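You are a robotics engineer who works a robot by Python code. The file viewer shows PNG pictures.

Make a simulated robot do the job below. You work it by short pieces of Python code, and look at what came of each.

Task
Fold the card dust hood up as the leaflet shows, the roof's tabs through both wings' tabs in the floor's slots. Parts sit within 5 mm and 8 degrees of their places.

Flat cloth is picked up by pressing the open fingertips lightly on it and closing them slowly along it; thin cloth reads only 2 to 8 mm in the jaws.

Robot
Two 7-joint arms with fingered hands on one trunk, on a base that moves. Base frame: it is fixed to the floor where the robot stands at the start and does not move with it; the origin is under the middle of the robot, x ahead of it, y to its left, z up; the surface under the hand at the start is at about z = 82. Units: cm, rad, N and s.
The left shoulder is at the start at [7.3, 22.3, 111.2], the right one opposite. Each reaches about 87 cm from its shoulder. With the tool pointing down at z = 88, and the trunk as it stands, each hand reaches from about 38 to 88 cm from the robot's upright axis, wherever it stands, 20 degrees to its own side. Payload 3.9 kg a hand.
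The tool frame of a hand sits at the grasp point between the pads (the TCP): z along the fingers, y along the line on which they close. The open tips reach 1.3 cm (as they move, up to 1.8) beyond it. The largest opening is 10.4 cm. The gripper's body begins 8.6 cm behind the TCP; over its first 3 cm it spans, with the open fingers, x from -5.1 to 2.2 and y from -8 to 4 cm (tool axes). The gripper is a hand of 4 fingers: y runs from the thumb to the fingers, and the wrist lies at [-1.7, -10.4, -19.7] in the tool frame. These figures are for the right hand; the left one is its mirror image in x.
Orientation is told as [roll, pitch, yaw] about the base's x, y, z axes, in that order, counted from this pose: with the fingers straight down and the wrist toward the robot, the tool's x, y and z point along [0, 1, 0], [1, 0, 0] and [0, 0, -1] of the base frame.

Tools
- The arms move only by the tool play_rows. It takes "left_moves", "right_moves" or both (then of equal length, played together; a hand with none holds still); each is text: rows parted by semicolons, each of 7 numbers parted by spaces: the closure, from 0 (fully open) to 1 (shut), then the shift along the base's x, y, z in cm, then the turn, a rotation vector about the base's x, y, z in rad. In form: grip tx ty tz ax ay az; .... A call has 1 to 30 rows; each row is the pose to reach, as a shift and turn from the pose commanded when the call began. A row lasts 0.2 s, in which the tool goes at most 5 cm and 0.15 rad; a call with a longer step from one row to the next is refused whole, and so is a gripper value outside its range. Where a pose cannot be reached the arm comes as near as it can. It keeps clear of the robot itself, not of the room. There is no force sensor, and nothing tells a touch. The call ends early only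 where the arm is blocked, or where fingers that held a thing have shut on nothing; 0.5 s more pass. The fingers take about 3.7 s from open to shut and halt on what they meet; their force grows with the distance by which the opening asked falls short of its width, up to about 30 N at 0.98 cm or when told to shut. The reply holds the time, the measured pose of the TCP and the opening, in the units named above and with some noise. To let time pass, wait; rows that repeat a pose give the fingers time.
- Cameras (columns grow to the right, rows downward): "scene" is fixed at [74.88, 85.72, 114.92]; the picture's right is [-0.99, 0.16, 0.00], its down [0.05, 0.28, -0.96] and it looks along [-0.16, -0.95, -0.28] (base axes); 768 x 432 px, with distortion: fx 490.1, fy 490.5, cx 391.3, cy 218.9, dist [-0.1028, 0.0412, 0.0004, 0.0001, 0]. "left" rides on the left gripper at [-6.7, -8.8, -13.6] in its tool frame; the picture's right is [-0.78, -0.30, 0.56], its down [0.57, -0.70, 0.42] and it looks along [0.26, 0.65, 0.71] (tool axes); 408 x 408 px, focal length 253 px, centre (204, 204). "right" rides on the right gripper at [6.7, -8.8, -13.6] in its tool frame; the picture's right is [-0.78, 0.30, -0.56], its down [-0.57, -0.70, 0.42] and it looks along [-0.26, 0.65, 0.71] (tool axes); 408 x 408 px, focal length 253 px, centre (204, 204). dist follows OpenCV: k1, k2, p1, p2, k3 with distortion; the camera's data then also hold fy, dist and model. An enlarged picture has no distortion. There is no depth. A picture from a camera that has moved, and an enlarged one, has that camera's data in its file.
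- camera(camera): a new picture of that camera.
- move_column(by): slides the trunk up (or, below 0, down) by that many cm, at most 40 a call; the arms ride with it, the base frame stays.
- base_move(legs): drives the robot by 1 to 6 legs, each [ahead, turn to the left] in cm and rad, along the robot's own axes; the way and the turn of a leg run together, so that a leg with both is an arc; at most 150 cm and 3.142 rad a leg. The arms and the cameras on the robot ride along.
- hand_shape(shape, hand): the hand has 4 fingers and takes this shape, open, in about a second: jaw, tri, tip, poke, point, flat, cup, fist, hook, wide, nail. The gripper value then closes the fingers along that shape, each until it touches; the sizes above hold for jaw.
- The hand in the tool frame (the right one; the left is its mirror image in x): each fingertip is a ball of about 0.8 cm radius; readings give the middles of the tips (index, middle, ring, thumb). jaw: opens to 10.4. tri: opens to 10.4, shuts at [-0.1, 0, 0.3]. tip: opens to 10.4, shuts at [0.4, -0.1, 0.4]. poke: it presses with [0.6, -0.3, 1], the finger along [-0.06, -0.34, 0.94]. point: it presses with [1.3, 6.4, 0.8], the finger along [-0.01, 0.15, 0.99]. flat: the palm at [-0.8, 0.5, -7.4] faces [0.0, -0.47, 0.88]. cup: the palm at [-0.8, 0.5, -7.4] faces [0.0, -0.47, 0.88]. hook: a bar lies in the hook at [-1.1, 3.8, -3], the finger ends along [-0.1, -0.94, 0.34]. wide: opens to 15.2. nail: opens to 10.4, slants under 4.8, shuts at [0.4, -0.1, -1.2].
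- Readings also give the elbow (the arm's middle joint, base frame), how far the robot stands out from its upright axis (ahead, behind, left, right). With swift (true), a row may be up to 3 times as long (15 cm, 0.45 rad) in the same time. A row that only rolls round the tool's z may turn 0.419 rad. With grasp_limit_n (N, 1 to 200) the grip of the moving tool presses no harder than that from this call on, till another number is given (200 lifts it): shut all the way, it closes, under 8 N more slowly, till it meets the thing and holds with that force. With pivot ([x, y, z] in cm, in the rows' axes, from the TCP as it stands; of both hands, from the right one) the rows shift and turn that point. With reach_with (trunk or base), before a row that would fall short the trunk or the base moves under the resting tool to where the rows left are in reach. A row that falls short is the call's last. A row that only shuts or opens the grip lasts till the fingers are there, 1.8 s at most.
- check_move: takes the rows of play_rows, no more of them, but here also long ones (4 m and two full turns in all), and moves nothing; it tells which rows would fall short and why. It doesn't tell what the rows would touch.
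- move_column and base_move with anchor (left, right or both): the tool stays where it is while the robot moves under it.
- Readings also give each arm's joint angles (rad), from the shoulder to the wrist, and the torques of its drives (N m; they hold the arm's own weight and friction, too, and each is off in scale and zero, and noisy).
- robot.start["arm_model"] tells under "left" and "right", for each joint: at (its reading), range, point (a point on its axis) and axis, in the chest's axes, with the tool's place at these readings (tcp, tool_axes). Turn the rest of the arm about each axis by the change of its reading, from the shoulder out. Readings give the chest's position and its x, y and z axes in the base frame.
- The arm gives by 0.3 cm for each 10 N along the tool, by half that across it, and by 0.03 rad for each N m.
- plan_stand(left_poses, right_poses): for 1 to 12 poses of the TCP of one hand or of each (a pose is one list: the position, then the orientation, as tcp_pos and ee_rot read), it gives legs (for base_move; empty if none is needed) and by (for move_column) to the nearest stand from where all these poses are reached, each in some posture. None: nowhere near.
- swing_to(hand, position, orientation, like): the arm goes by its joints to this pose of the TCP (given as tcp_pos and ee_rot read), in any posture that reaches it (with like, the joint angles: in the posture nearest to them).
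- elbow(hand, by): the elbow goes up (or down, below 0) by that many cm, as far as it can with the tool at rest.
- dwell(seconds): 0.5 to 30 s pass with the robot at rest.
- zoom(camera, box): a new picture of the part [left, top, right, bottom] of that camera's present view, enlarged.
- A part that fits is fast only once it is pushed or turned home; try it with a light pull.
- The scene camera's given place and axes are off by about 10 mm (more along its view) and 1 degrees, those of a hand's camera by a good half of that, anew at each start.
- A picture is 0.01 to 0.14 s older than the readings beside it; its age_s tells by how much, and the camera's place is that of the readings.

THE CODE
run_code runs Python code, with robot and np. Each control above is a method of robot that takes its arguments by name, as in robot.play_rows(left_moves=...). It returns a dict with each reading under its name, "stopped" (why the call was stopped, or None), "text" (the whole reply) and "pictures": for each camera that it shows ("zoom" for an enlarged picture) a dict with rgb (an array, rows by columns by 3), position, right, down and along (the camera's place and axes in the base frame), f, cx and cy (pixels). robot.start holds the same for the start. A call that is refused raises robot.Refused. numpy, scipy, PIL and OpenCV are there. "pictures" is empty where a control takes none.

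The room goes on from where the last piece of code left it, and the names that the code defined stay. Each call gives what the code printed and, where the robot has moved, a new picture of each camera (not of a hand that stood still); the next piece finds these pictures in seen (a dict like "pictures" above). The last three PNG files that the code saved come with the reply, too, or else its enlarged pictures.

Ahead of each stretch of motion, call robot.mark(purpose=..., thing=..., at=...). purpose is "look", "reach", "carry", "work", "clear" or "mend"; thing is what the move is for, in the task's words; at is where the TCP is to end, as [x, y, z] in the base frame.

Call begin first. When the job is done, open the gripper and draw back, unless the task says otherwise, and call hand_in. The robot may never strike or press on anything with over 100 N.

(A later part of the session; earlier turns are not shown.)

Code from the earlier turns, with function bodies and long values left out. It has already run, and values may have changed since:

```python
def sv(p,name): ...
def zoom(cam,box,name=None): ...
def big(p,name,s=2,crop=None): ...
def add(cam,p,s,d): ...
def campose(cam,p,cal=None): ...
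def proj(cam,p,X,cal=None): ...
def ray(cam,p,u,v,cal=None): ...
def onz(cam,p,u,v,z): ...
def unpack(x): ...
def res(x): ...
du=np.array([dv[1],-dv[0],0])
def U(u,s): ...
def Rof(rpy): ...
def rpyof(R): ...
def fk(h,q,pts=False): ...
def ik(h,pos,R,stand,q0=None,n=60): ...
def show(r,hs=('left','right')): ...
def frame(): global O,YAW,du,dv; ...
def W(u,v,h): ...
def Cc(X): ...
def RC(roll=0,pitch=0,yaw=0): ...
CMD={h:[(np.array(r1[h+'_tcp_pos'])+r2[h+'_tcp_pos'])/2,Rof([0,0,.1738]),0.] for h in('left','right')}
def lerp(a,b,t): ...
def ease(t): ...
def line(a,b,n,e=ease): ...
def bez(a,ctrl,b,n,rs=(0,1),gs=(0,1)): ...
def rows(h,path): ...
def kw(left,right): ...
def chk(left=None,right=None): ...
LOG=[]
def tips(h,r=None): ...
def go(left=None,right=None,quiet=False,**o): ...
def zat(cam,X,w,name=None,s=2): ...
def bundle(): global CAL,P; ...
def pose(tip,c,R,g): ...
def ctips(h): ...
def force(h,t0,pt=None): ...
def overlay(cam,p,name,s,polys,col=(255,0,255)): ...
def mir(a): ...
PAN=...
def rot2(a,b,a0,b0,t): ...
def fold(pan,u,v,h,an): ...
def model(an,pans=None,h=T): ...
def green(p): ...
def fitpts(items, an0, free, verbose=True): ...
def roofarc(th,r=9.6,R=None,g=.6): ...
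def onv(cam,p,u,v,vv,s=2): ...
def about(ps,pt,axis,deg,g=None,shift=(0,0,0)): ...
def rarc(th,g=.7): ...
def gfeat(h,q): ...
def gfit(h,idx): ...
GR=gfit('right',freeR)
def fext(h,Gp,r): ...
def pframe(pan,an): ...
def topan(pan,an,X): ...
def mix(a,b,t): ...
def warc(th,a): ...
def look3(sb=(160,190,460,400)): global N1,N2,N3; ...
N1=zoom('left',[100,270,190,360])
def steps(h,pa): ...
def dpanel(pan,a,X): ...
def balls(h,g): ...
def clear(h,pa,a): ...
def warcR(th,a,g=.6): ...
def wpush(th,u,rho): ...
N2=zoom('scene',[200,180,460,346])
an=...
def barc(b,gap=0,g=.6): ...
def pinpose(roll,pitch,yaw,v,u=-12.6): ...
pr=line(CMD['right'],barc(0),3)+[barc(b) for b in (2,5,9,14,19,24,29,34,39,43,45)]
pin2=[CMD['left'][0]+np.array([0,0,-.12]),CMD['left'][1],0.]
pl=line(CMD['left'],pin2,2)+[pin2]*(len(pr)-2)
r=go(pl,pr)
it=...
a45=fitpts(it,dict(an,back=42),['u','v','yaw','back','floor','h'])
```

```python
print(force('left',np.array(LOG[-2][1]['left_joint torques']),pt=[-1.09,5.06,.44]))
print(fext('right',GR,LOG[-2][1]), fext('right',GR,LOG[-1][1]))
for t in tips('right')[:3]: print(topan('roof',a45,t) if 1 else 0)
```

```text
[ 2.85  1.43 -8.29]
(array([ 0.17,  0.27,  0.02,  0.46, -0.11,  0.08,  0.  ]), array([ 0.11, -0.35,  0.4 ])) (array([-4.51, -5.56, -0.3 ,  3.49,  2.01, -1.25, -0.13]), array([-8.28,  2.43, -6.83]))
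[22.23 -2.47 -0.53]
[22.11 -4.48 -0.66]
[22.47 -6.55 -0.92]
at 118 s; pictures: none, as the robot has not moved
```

```python
an_old=dict(an)
an.update(u=-0.05,v=-0.32,yaw=1.1)
def barc2(b,gap=0,dz=0,duu=0):
    p=barc(b,gap); return [p[0]+np.array([0,0,dz])+duu*du,p[1],p[2]]
bs=(47,51,56,61,66,71,75,77)
pr=[barc2(b,dz=-.45*min(1,(b-45)/12)) for b in bs]
r=go(None,pr); print(fext('right',GR,r)[1])
look3([270,140,490,346])
```

```text
left tcp [-14.     6.66   2.01] err [ 0.03 -0.32  0.33] [-29.  -8.  -9.] w 9.33 tips [[-1.09, 5.06, 0.44], [1.04, 5.9, 0.47], [3.52, 6.04, 0.12], [0.06, -6.01, 0.08]] 
   q [0.251, 1.274, -1.145, 2.306, 0.449, -0.539, -0.157] tau [4.41, 7.4, 2.47, 1.01, -0.47, -1.12, -0.04]
right tcp [-6.97 -3.76 16.36] err [ 0.07 -0.03  0.68] [  0. -10.   2.] w 3.99 tips [[0.92, 2.84, 0.39], [-1.02, 2.71, 0.42], [-3.21, 2.82, -0.04], [-0.04, -2.87, 0.31]] 
   q [1.74, 0.506, -1.735, 2.049, -2.295, 1.599, -0.892] tau [9.73, 4.13, 5.94, 1.5, 1.1, -0.42, 0.0]
[-2.86 -1.73 -9.77]
at 122 s; pictures: scene, right, z1.png, z2.png, z3.png
```

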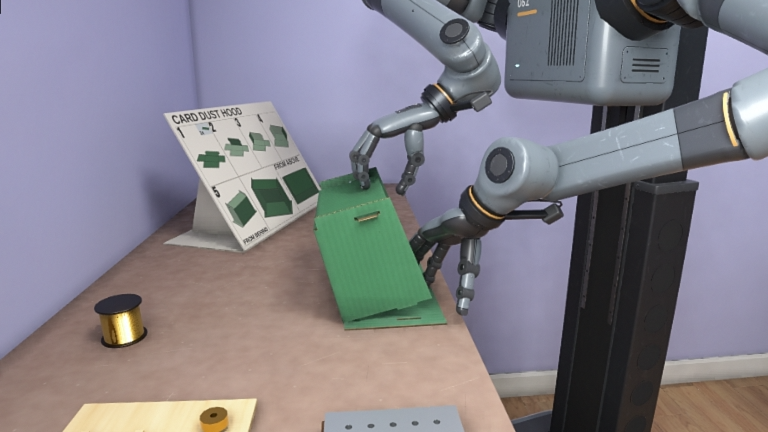

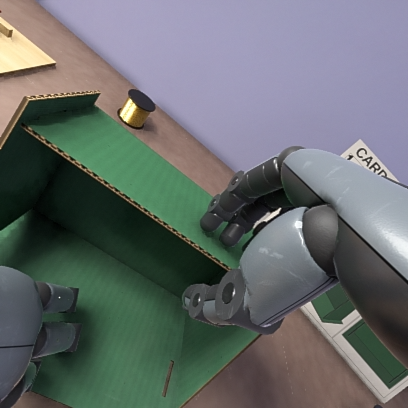

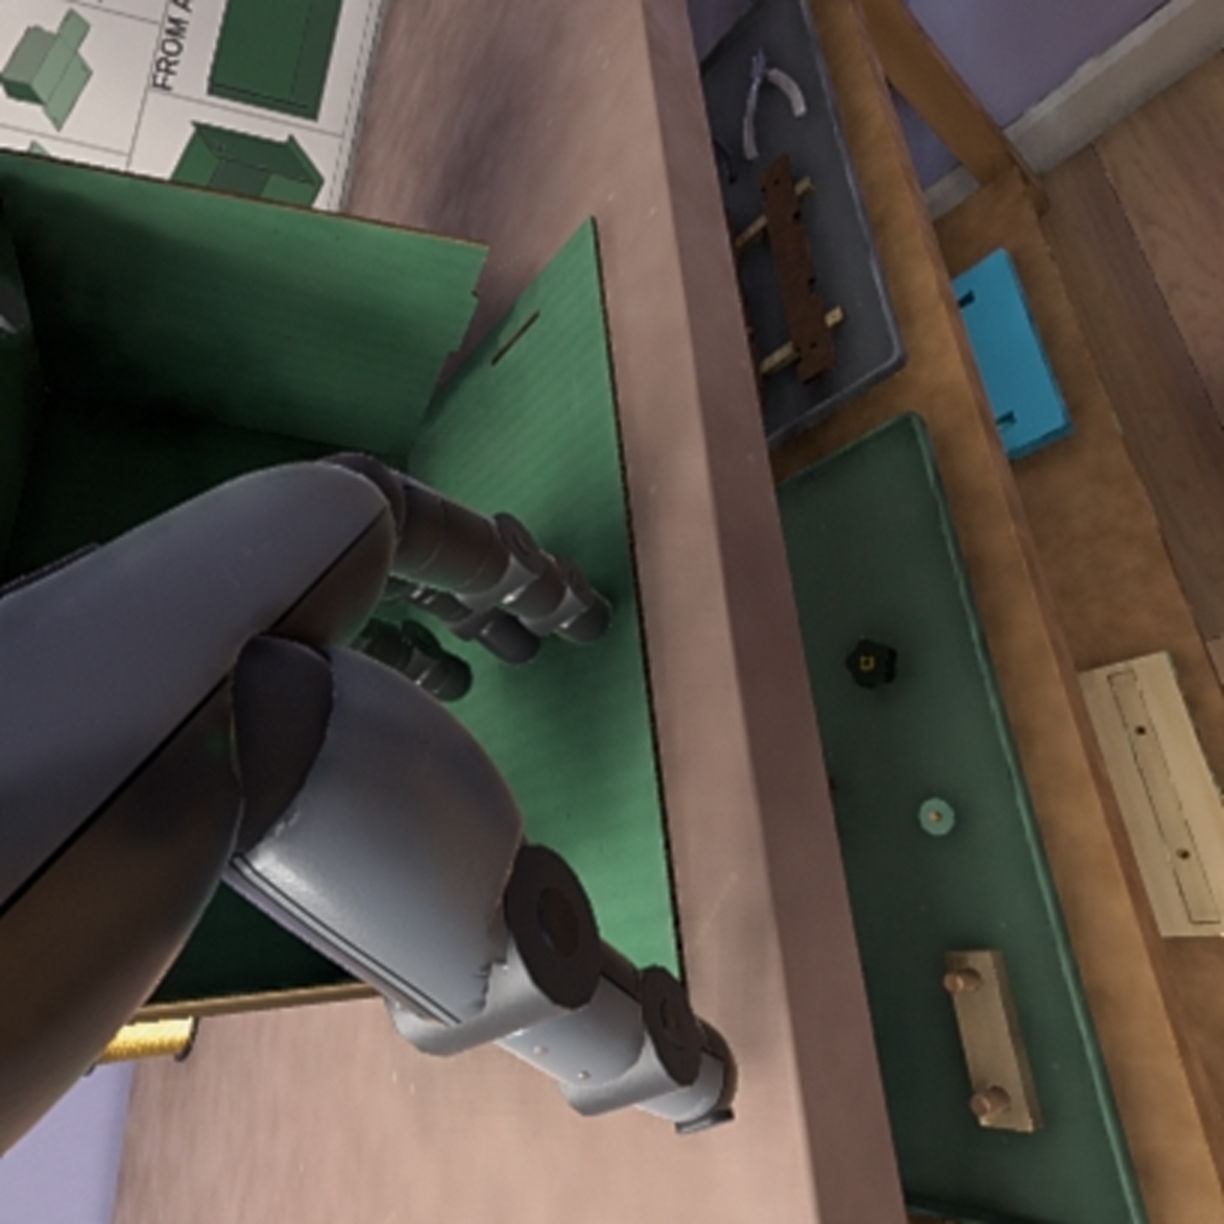

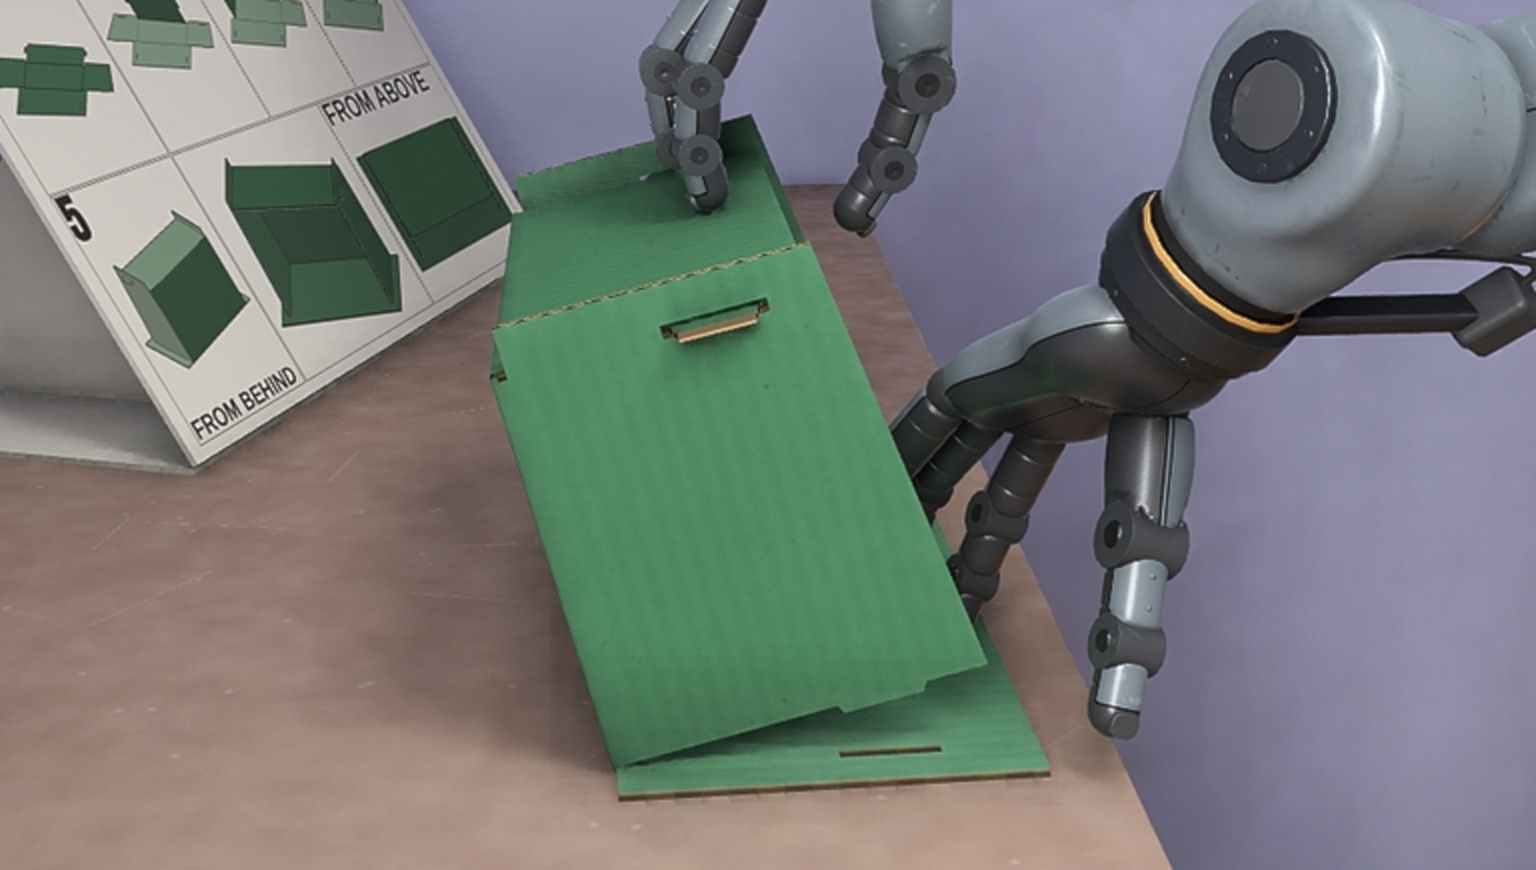

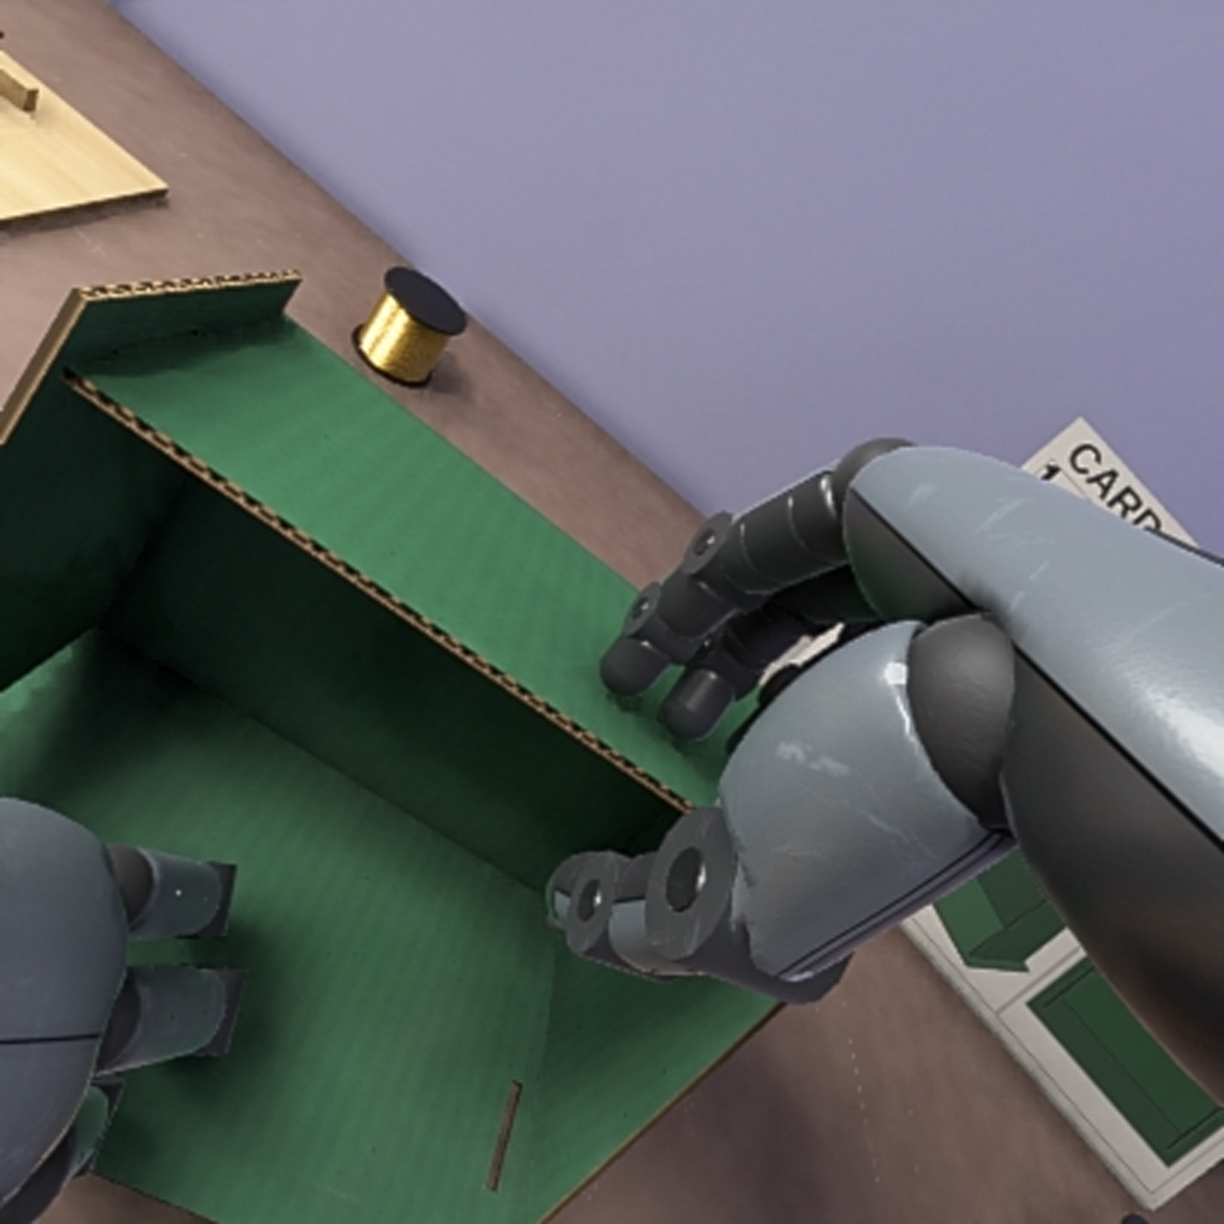

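```python
pr=[barc2(b,dz=-.45) for b in (79,82,85,87,88.5,89.5,90)]
r=go(None,pr); print(fext('right',GR,r)[1])
look3([310,170,470,340]); print(ctips('right'))
```

```text
left tcp [-14.02   6.69   2.02] err [ 0.02 -0.29  0.34] [-24.  -9.  -9.] w 9.38 tips [[-1.09, 5.06, 0.44], [1.04, 5.9, 0.47], [3.52, 6.04, 0.12], [0.06, -6.01, 0.08]] 
   q [0.25, 1.272, -1.143, 2.304, 0.445, -0.541, -0.155] tau [3.73, 7.31, 2.23, 1.97, -0.37, -0.92, 0.06]
right tcp [-10.38  -3.76  14.78] err [0.08 0.04 0.62] [  4. -15.  -2.] w 4.07 tips [[0.91, 2.88, 0.39], [-1.09, 2.81, 0.39], [-3.21, 2.82, -0.04], [-0.04, -2.87, 0.31]] 
   q [1.714, 0.372, -1.756, 2.063, -2.337, 1.723, -0.764] tau [8.99, 2.2, 5.93, 1.15, 0.57, -1.47, 0.17]
[ -2.65   2.4  -13.21]
[[ -7.52  -2.8   15.2 ]
 [ -7.56  -4.8   15.17]
 [ -7.63  -6.93  15.58]
 [-13.06  -3.84  13.7 ]]
at 126 s; pictures: scene, right, z1.png, z2.png, z3.png
```

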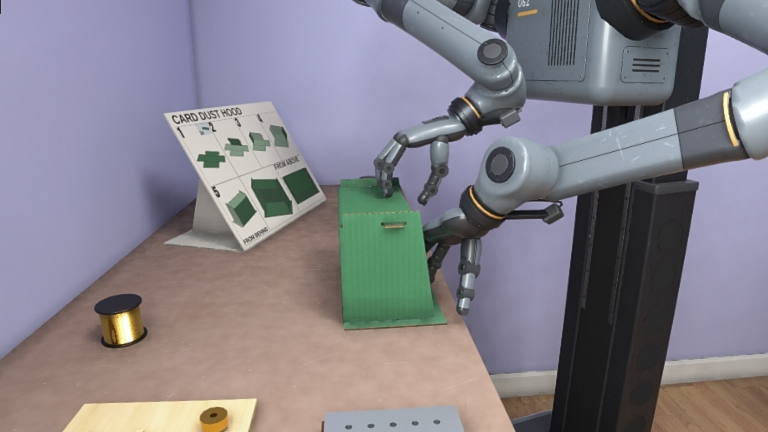

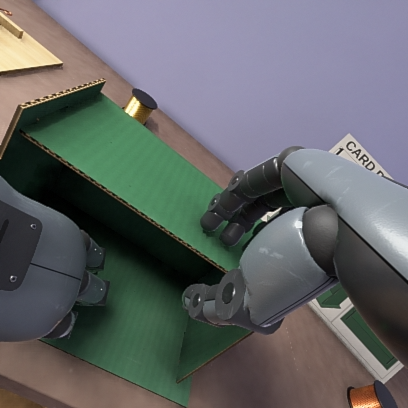

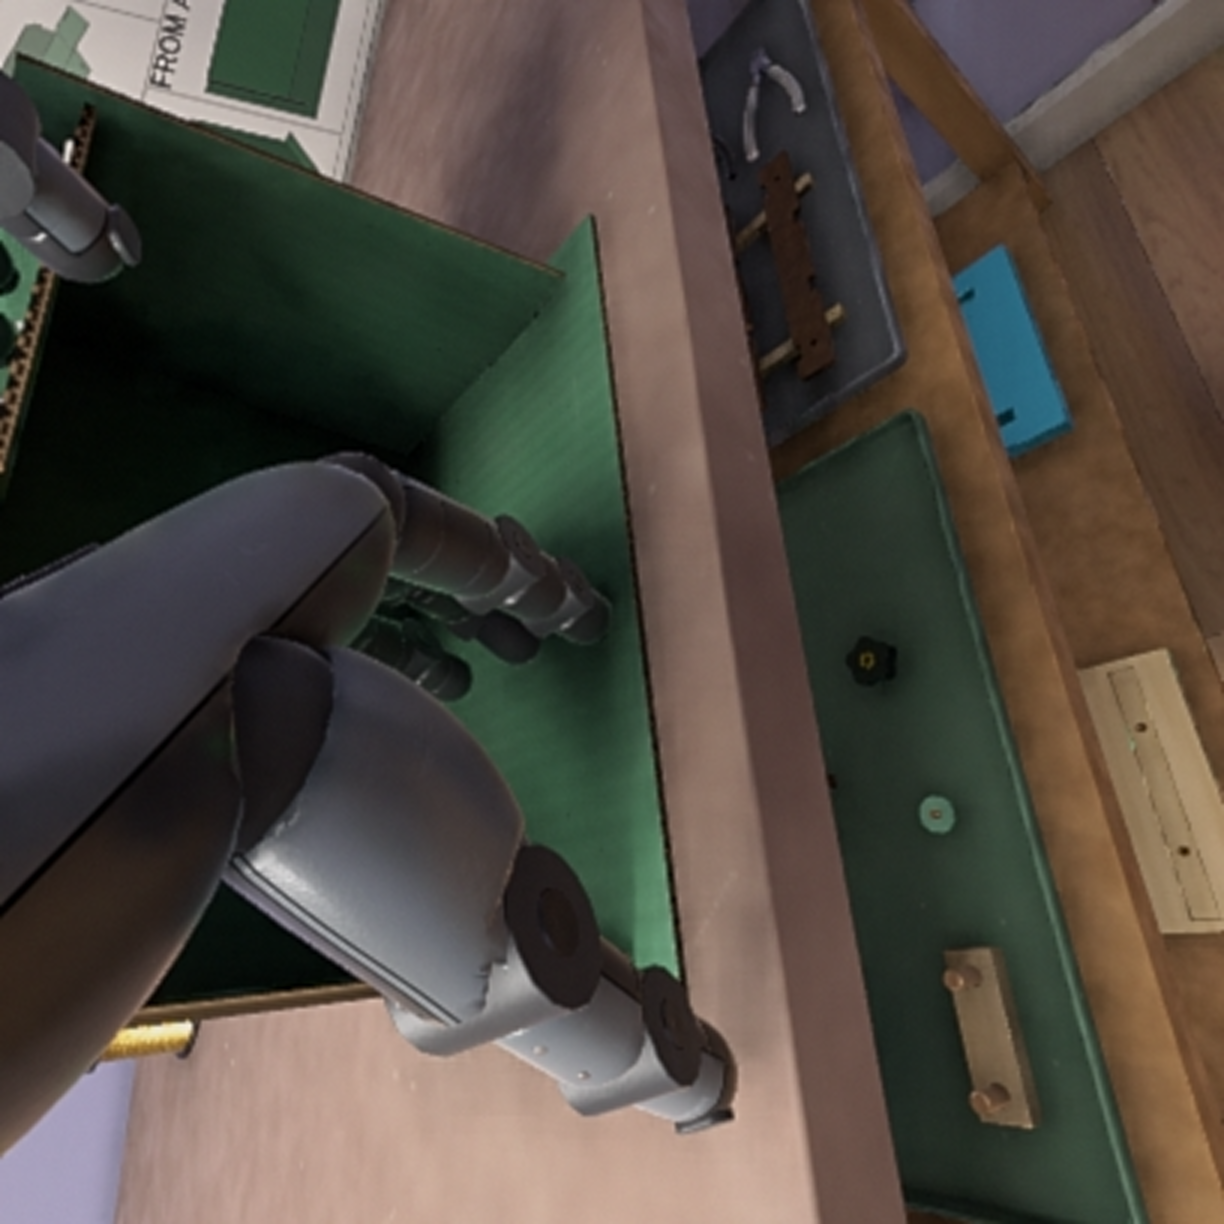

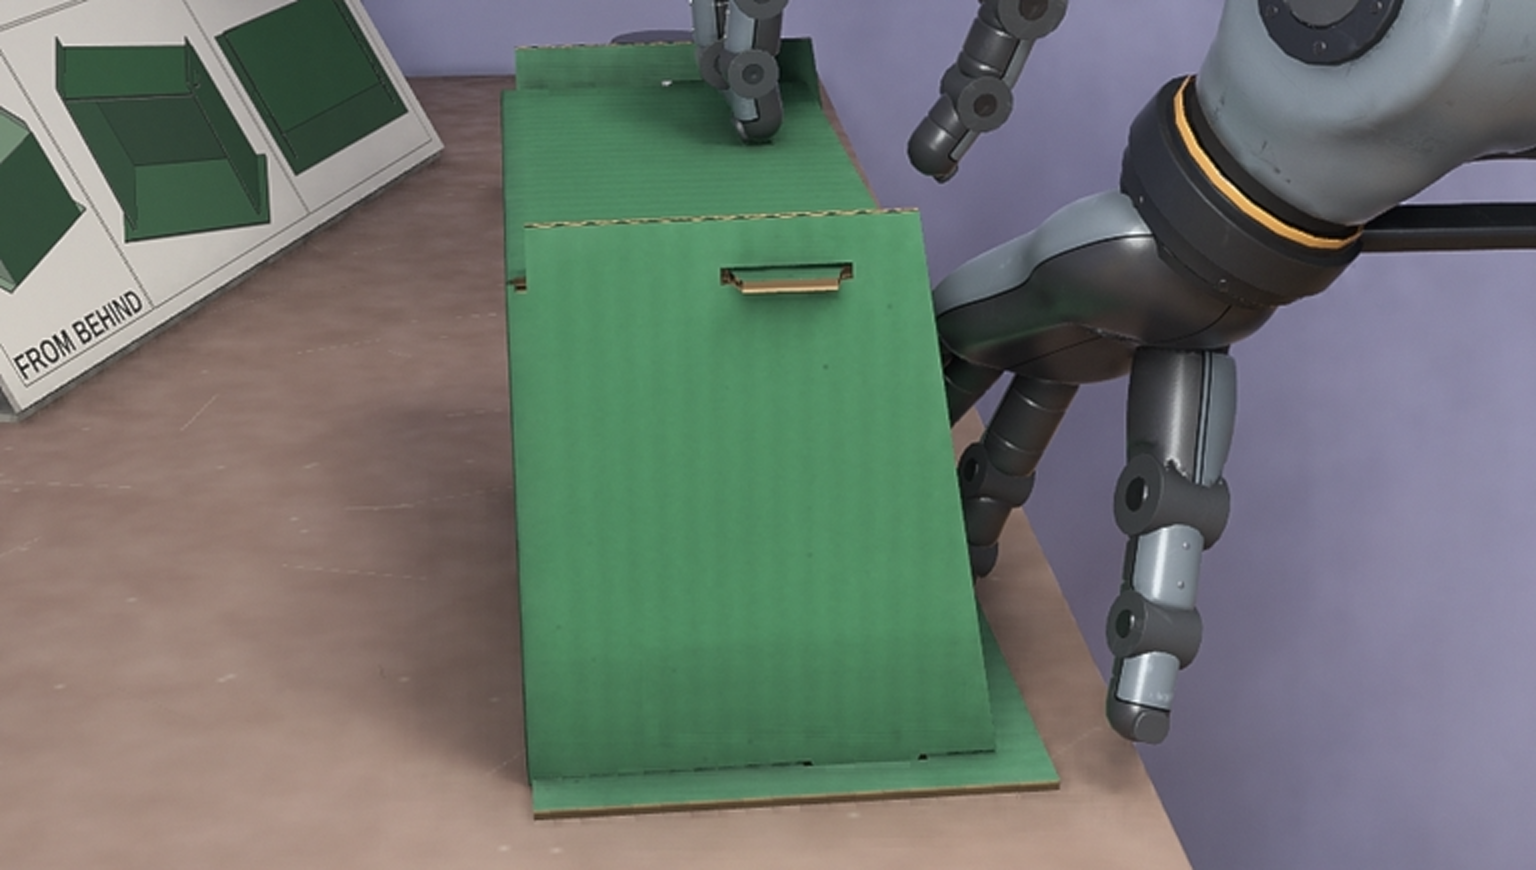

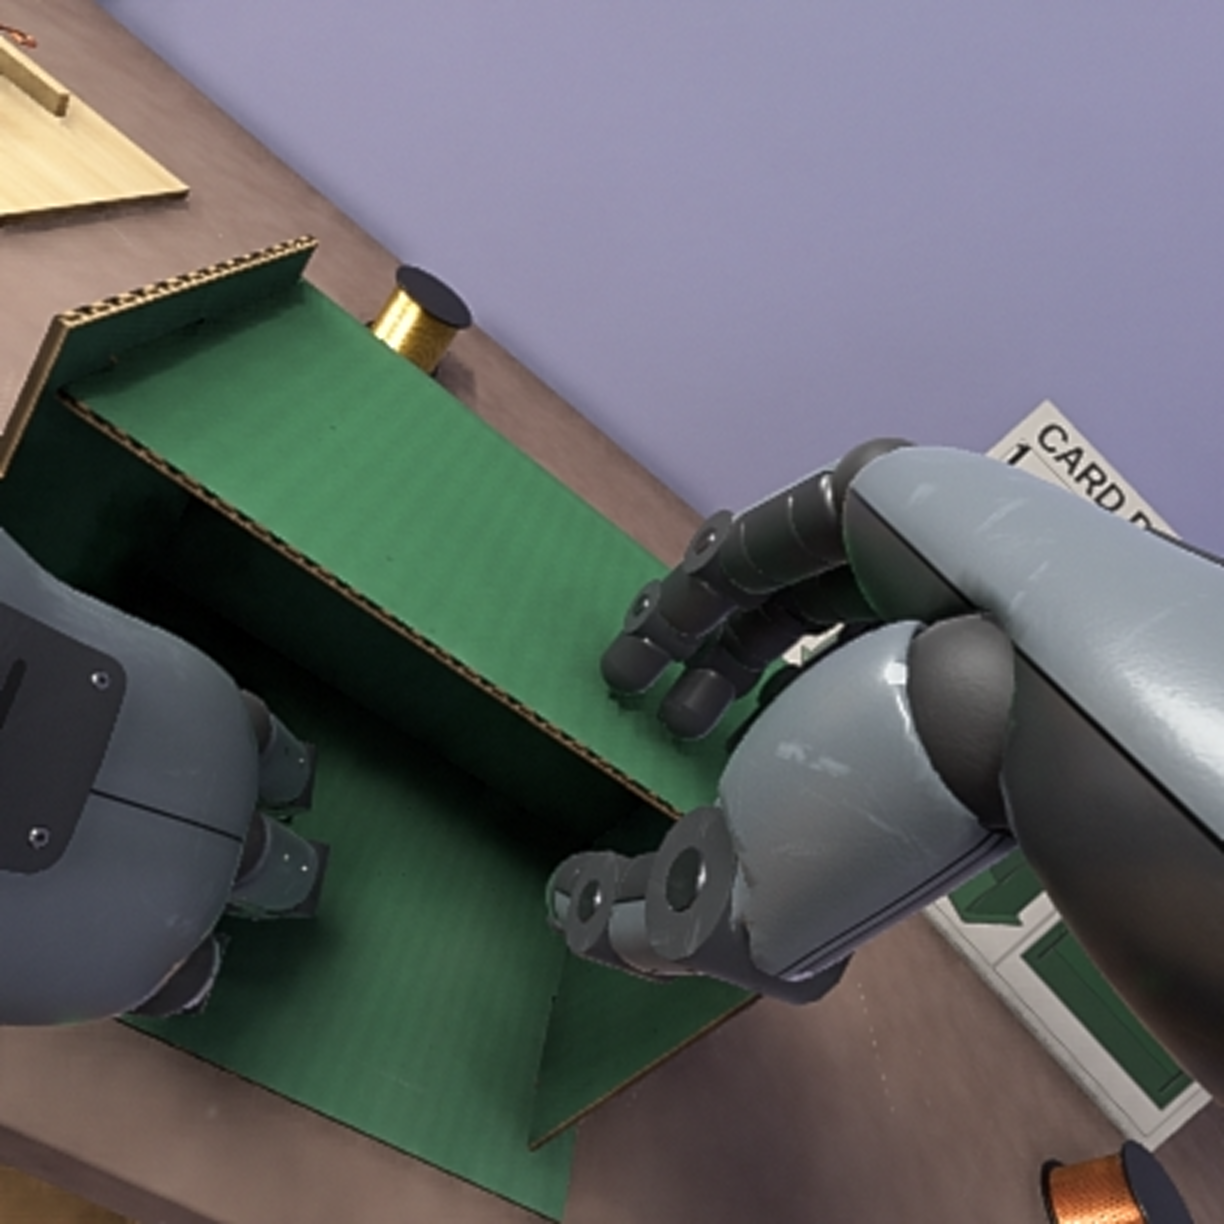

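```python
S0=zoom('scene',[335,265,463,337])
tgt=barc2(90,dz=-1.15)
robot.mark(purpose='work',thing="wings' tabs (press home in the floor's slots)",at=[float(x) for x in tgt[0]])
r=go(None,line(CMD['right'],tgt,5)); print(fext('right',GR,r)[1]); print(ctips('right'))
S1=zoom('scene',[335,265,463,337]); S2=zoom('scene',[325,170,453,242])
big(S0,'z1.png'); big(S1,'z2.png'); big(S2,'z3.png')
```

```text
left tcp [-14.02   6.63   2.04] err [ 0.01 -0.35  0.36] [-22. -11.  -8.] w 9.43 tips [[-1.06, 5.01, 0.45], [1.04, 5.9, 0.47], [3.52, 6.04, 0.12], [0.06, -6.01, 0.08]] 
   q [0.248, 1.269, -1.141, 2.302, 0.44, -0.543, -0.152] tau [3.61, 8.09, 1.8, 2.25, -0.19, -1.01, 0.0]
right tcp [-10.79  -3.86  14.69] err [-0.33 -0.06  1.23] [  2. -29.  -6.] w 4.1 tips [[0.91, 2.88, 0.39], [-1.07, 2.91, 0.41], [-3.21, 2.82, -0.04], [-0.04, -2.87, 0.31]] 
   q [1.712, 0.353, -1.763, 2.056, -2.344, 1.738, -0.752] tau [5.49, 1.62, 3.3, 1.29, 1.1, -2.49, 0.09]
[ -1.15   2.65 -24.1 ]
[[ -7.93  -2.91  15.15]
 [ -7.87  -4.89  15.13]
 [ -8.06  -7.04  15.53]
 [-13.45  -3.93  13.57]]
at 130 s; pictures: scene, z1.png, z2.png, z3.png
```

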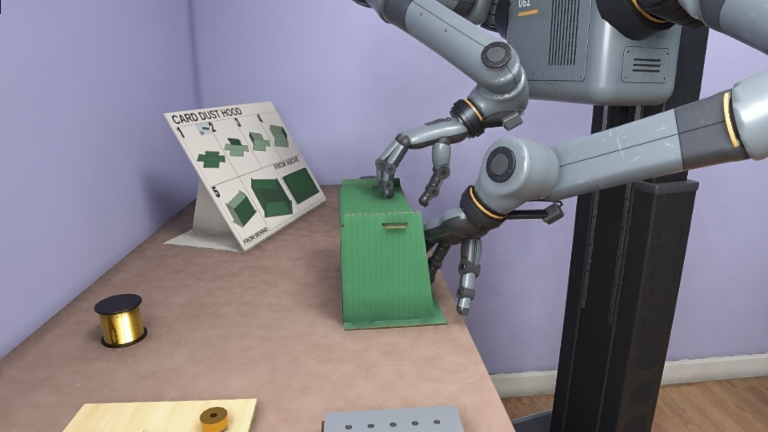

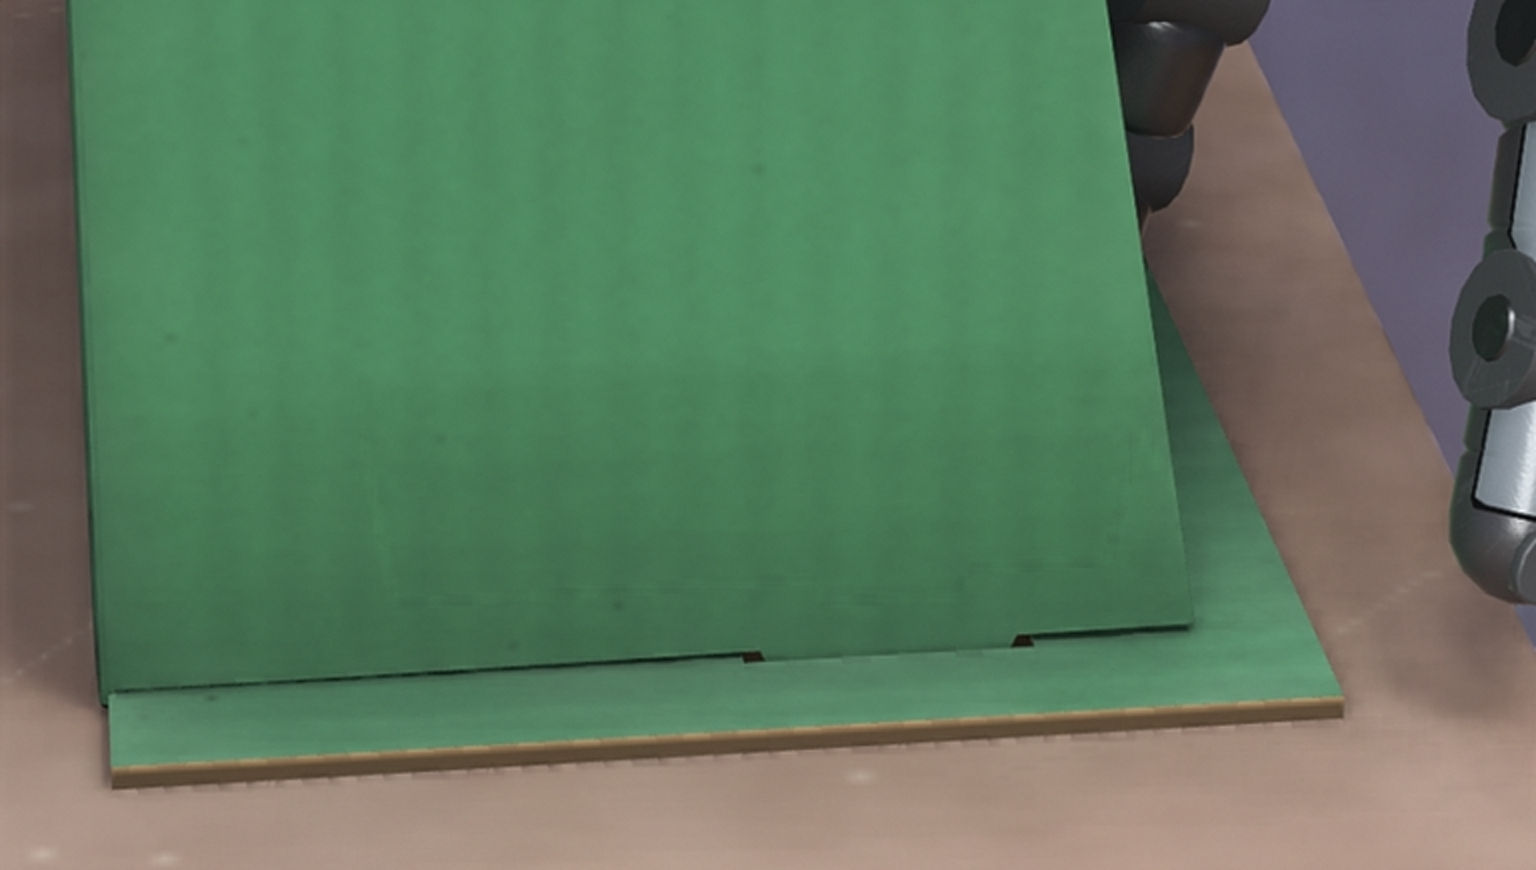

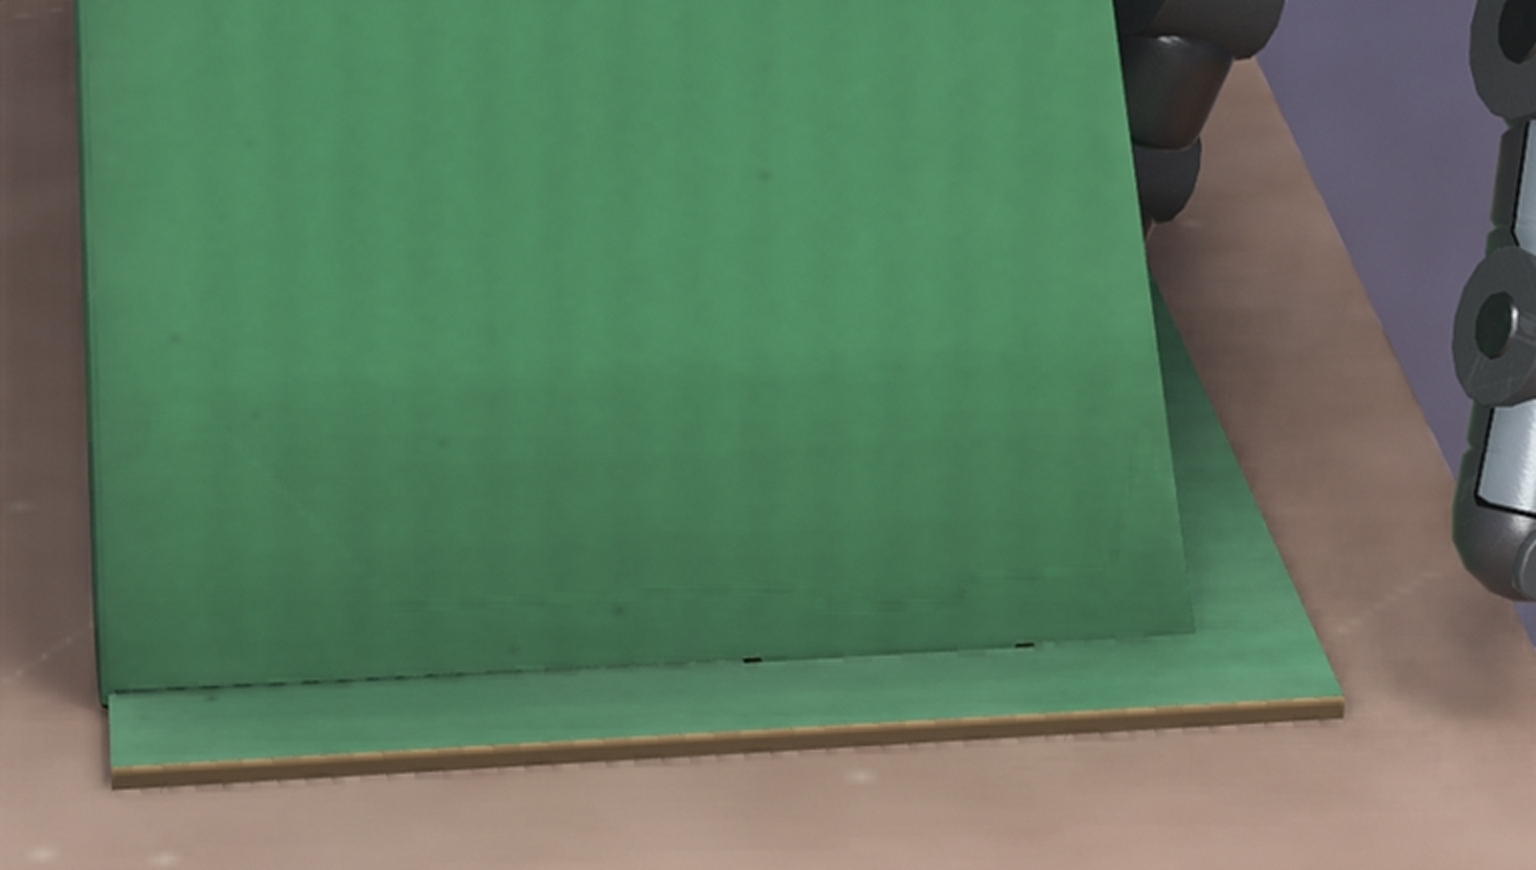

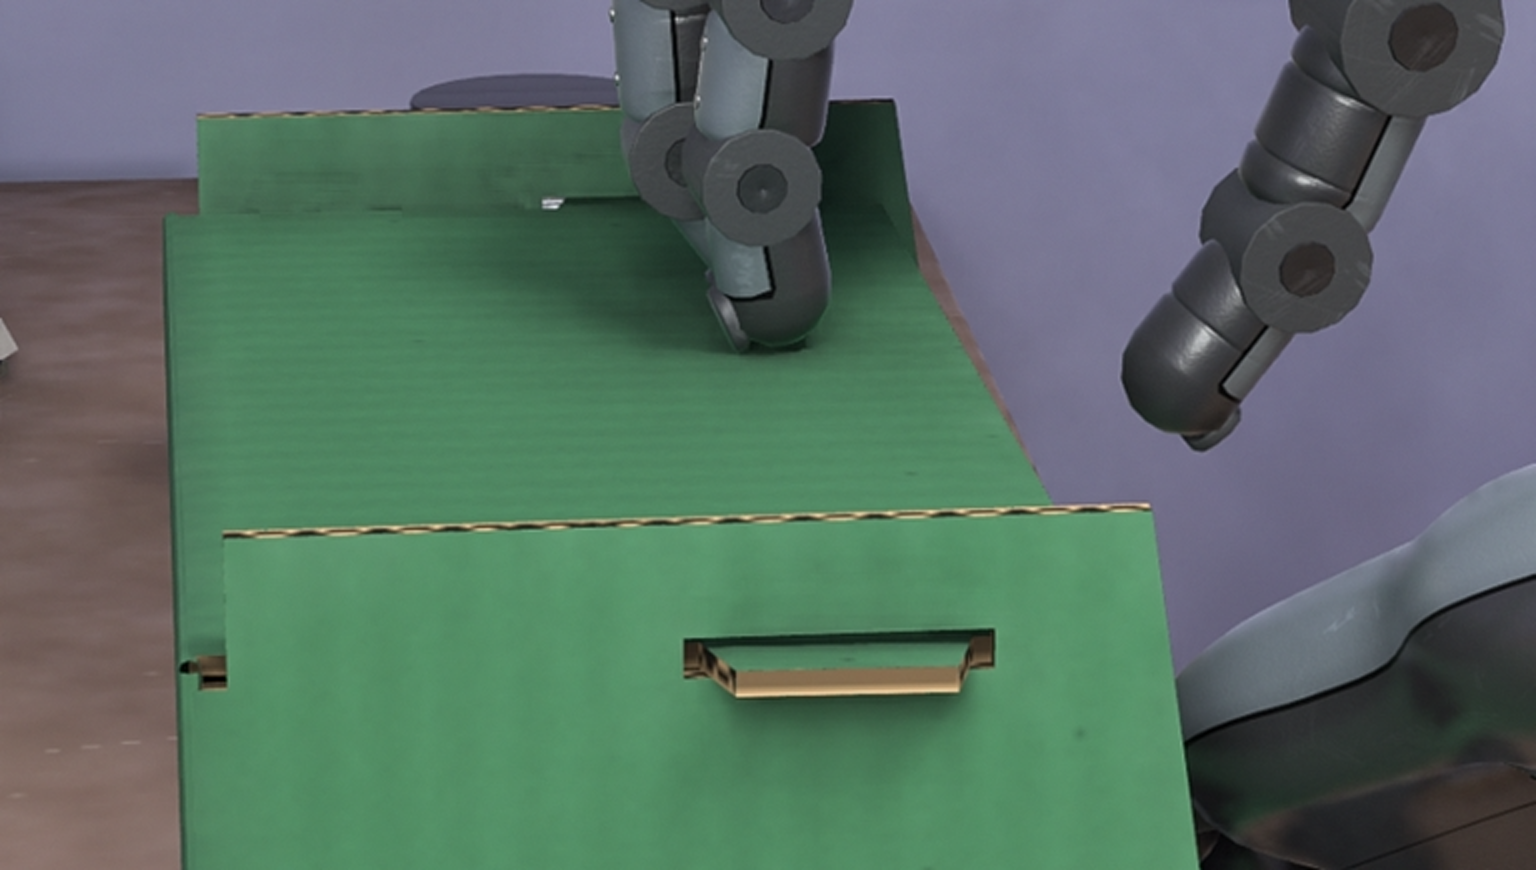

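```python
tgt=barc2(90,dz=1.3)
robot.mark(purpose='clear',thing="roof of the card dust hood",at=[float(x) for x in tgt[0]])
r=go(None,line(CMD['right'],tgt,7)); print(fext('right',GR,r)[1]); print(ctips('right'))
S1=zoom('scene',[335,265,463,337]); S2=zoom('scene',[325,170,453,242]); L1=zoom('left',[120,50,220,150])
big(L1,'z1.png',3); big(S1,'z2.png'); big(S2,'z3.png')
```

```text
left tcp [-13.98   6.63   2.02] err [ 0.05 -0.35  0.34] [-28.  -8. -10.] w 9.31 tips [[-1.04, 5.12, 0.54], [1.04, 5.9, 0.47], [3.52, 6.04, 0.12], [0.06, -6.01, 0.08]] 
   q [0.251, 1.272, -1.145, 2.306, 0.447, -0.541, -0.155] tau [4.49, 7.85, 2.57, 0.86, -0.46, -1.15, -0.05]
right tcp [-10.55  -3.65  16.09] err [-0.09  0.14  0.18] [ 7. -1.  1.] w 4.2 tips [[0.88, 2.78, 0.33], [-1.07, 2.91, 0.41], [-3.21, 2.82, -0.04], [-0.04, -2.87, 0.31]] 
   q [1.738, 0.401, -1.728, 2.086, -2.3, 1.716, -0.782] tau [13.73, 5.38, 8.34, -0.08, -0.34, 0.58, 0.07]
[-0.36 -0.44  0.43]
[[ -7.8   -2.72  16.5 ]
 [ -7.62  -4.67  16.44]
 [ -7.78  -6.81  16.84]
 [-13.24  -3.74  15.05]]
at 132 s; pictures: scene, right, z1.png, z2.png, z3.png
```

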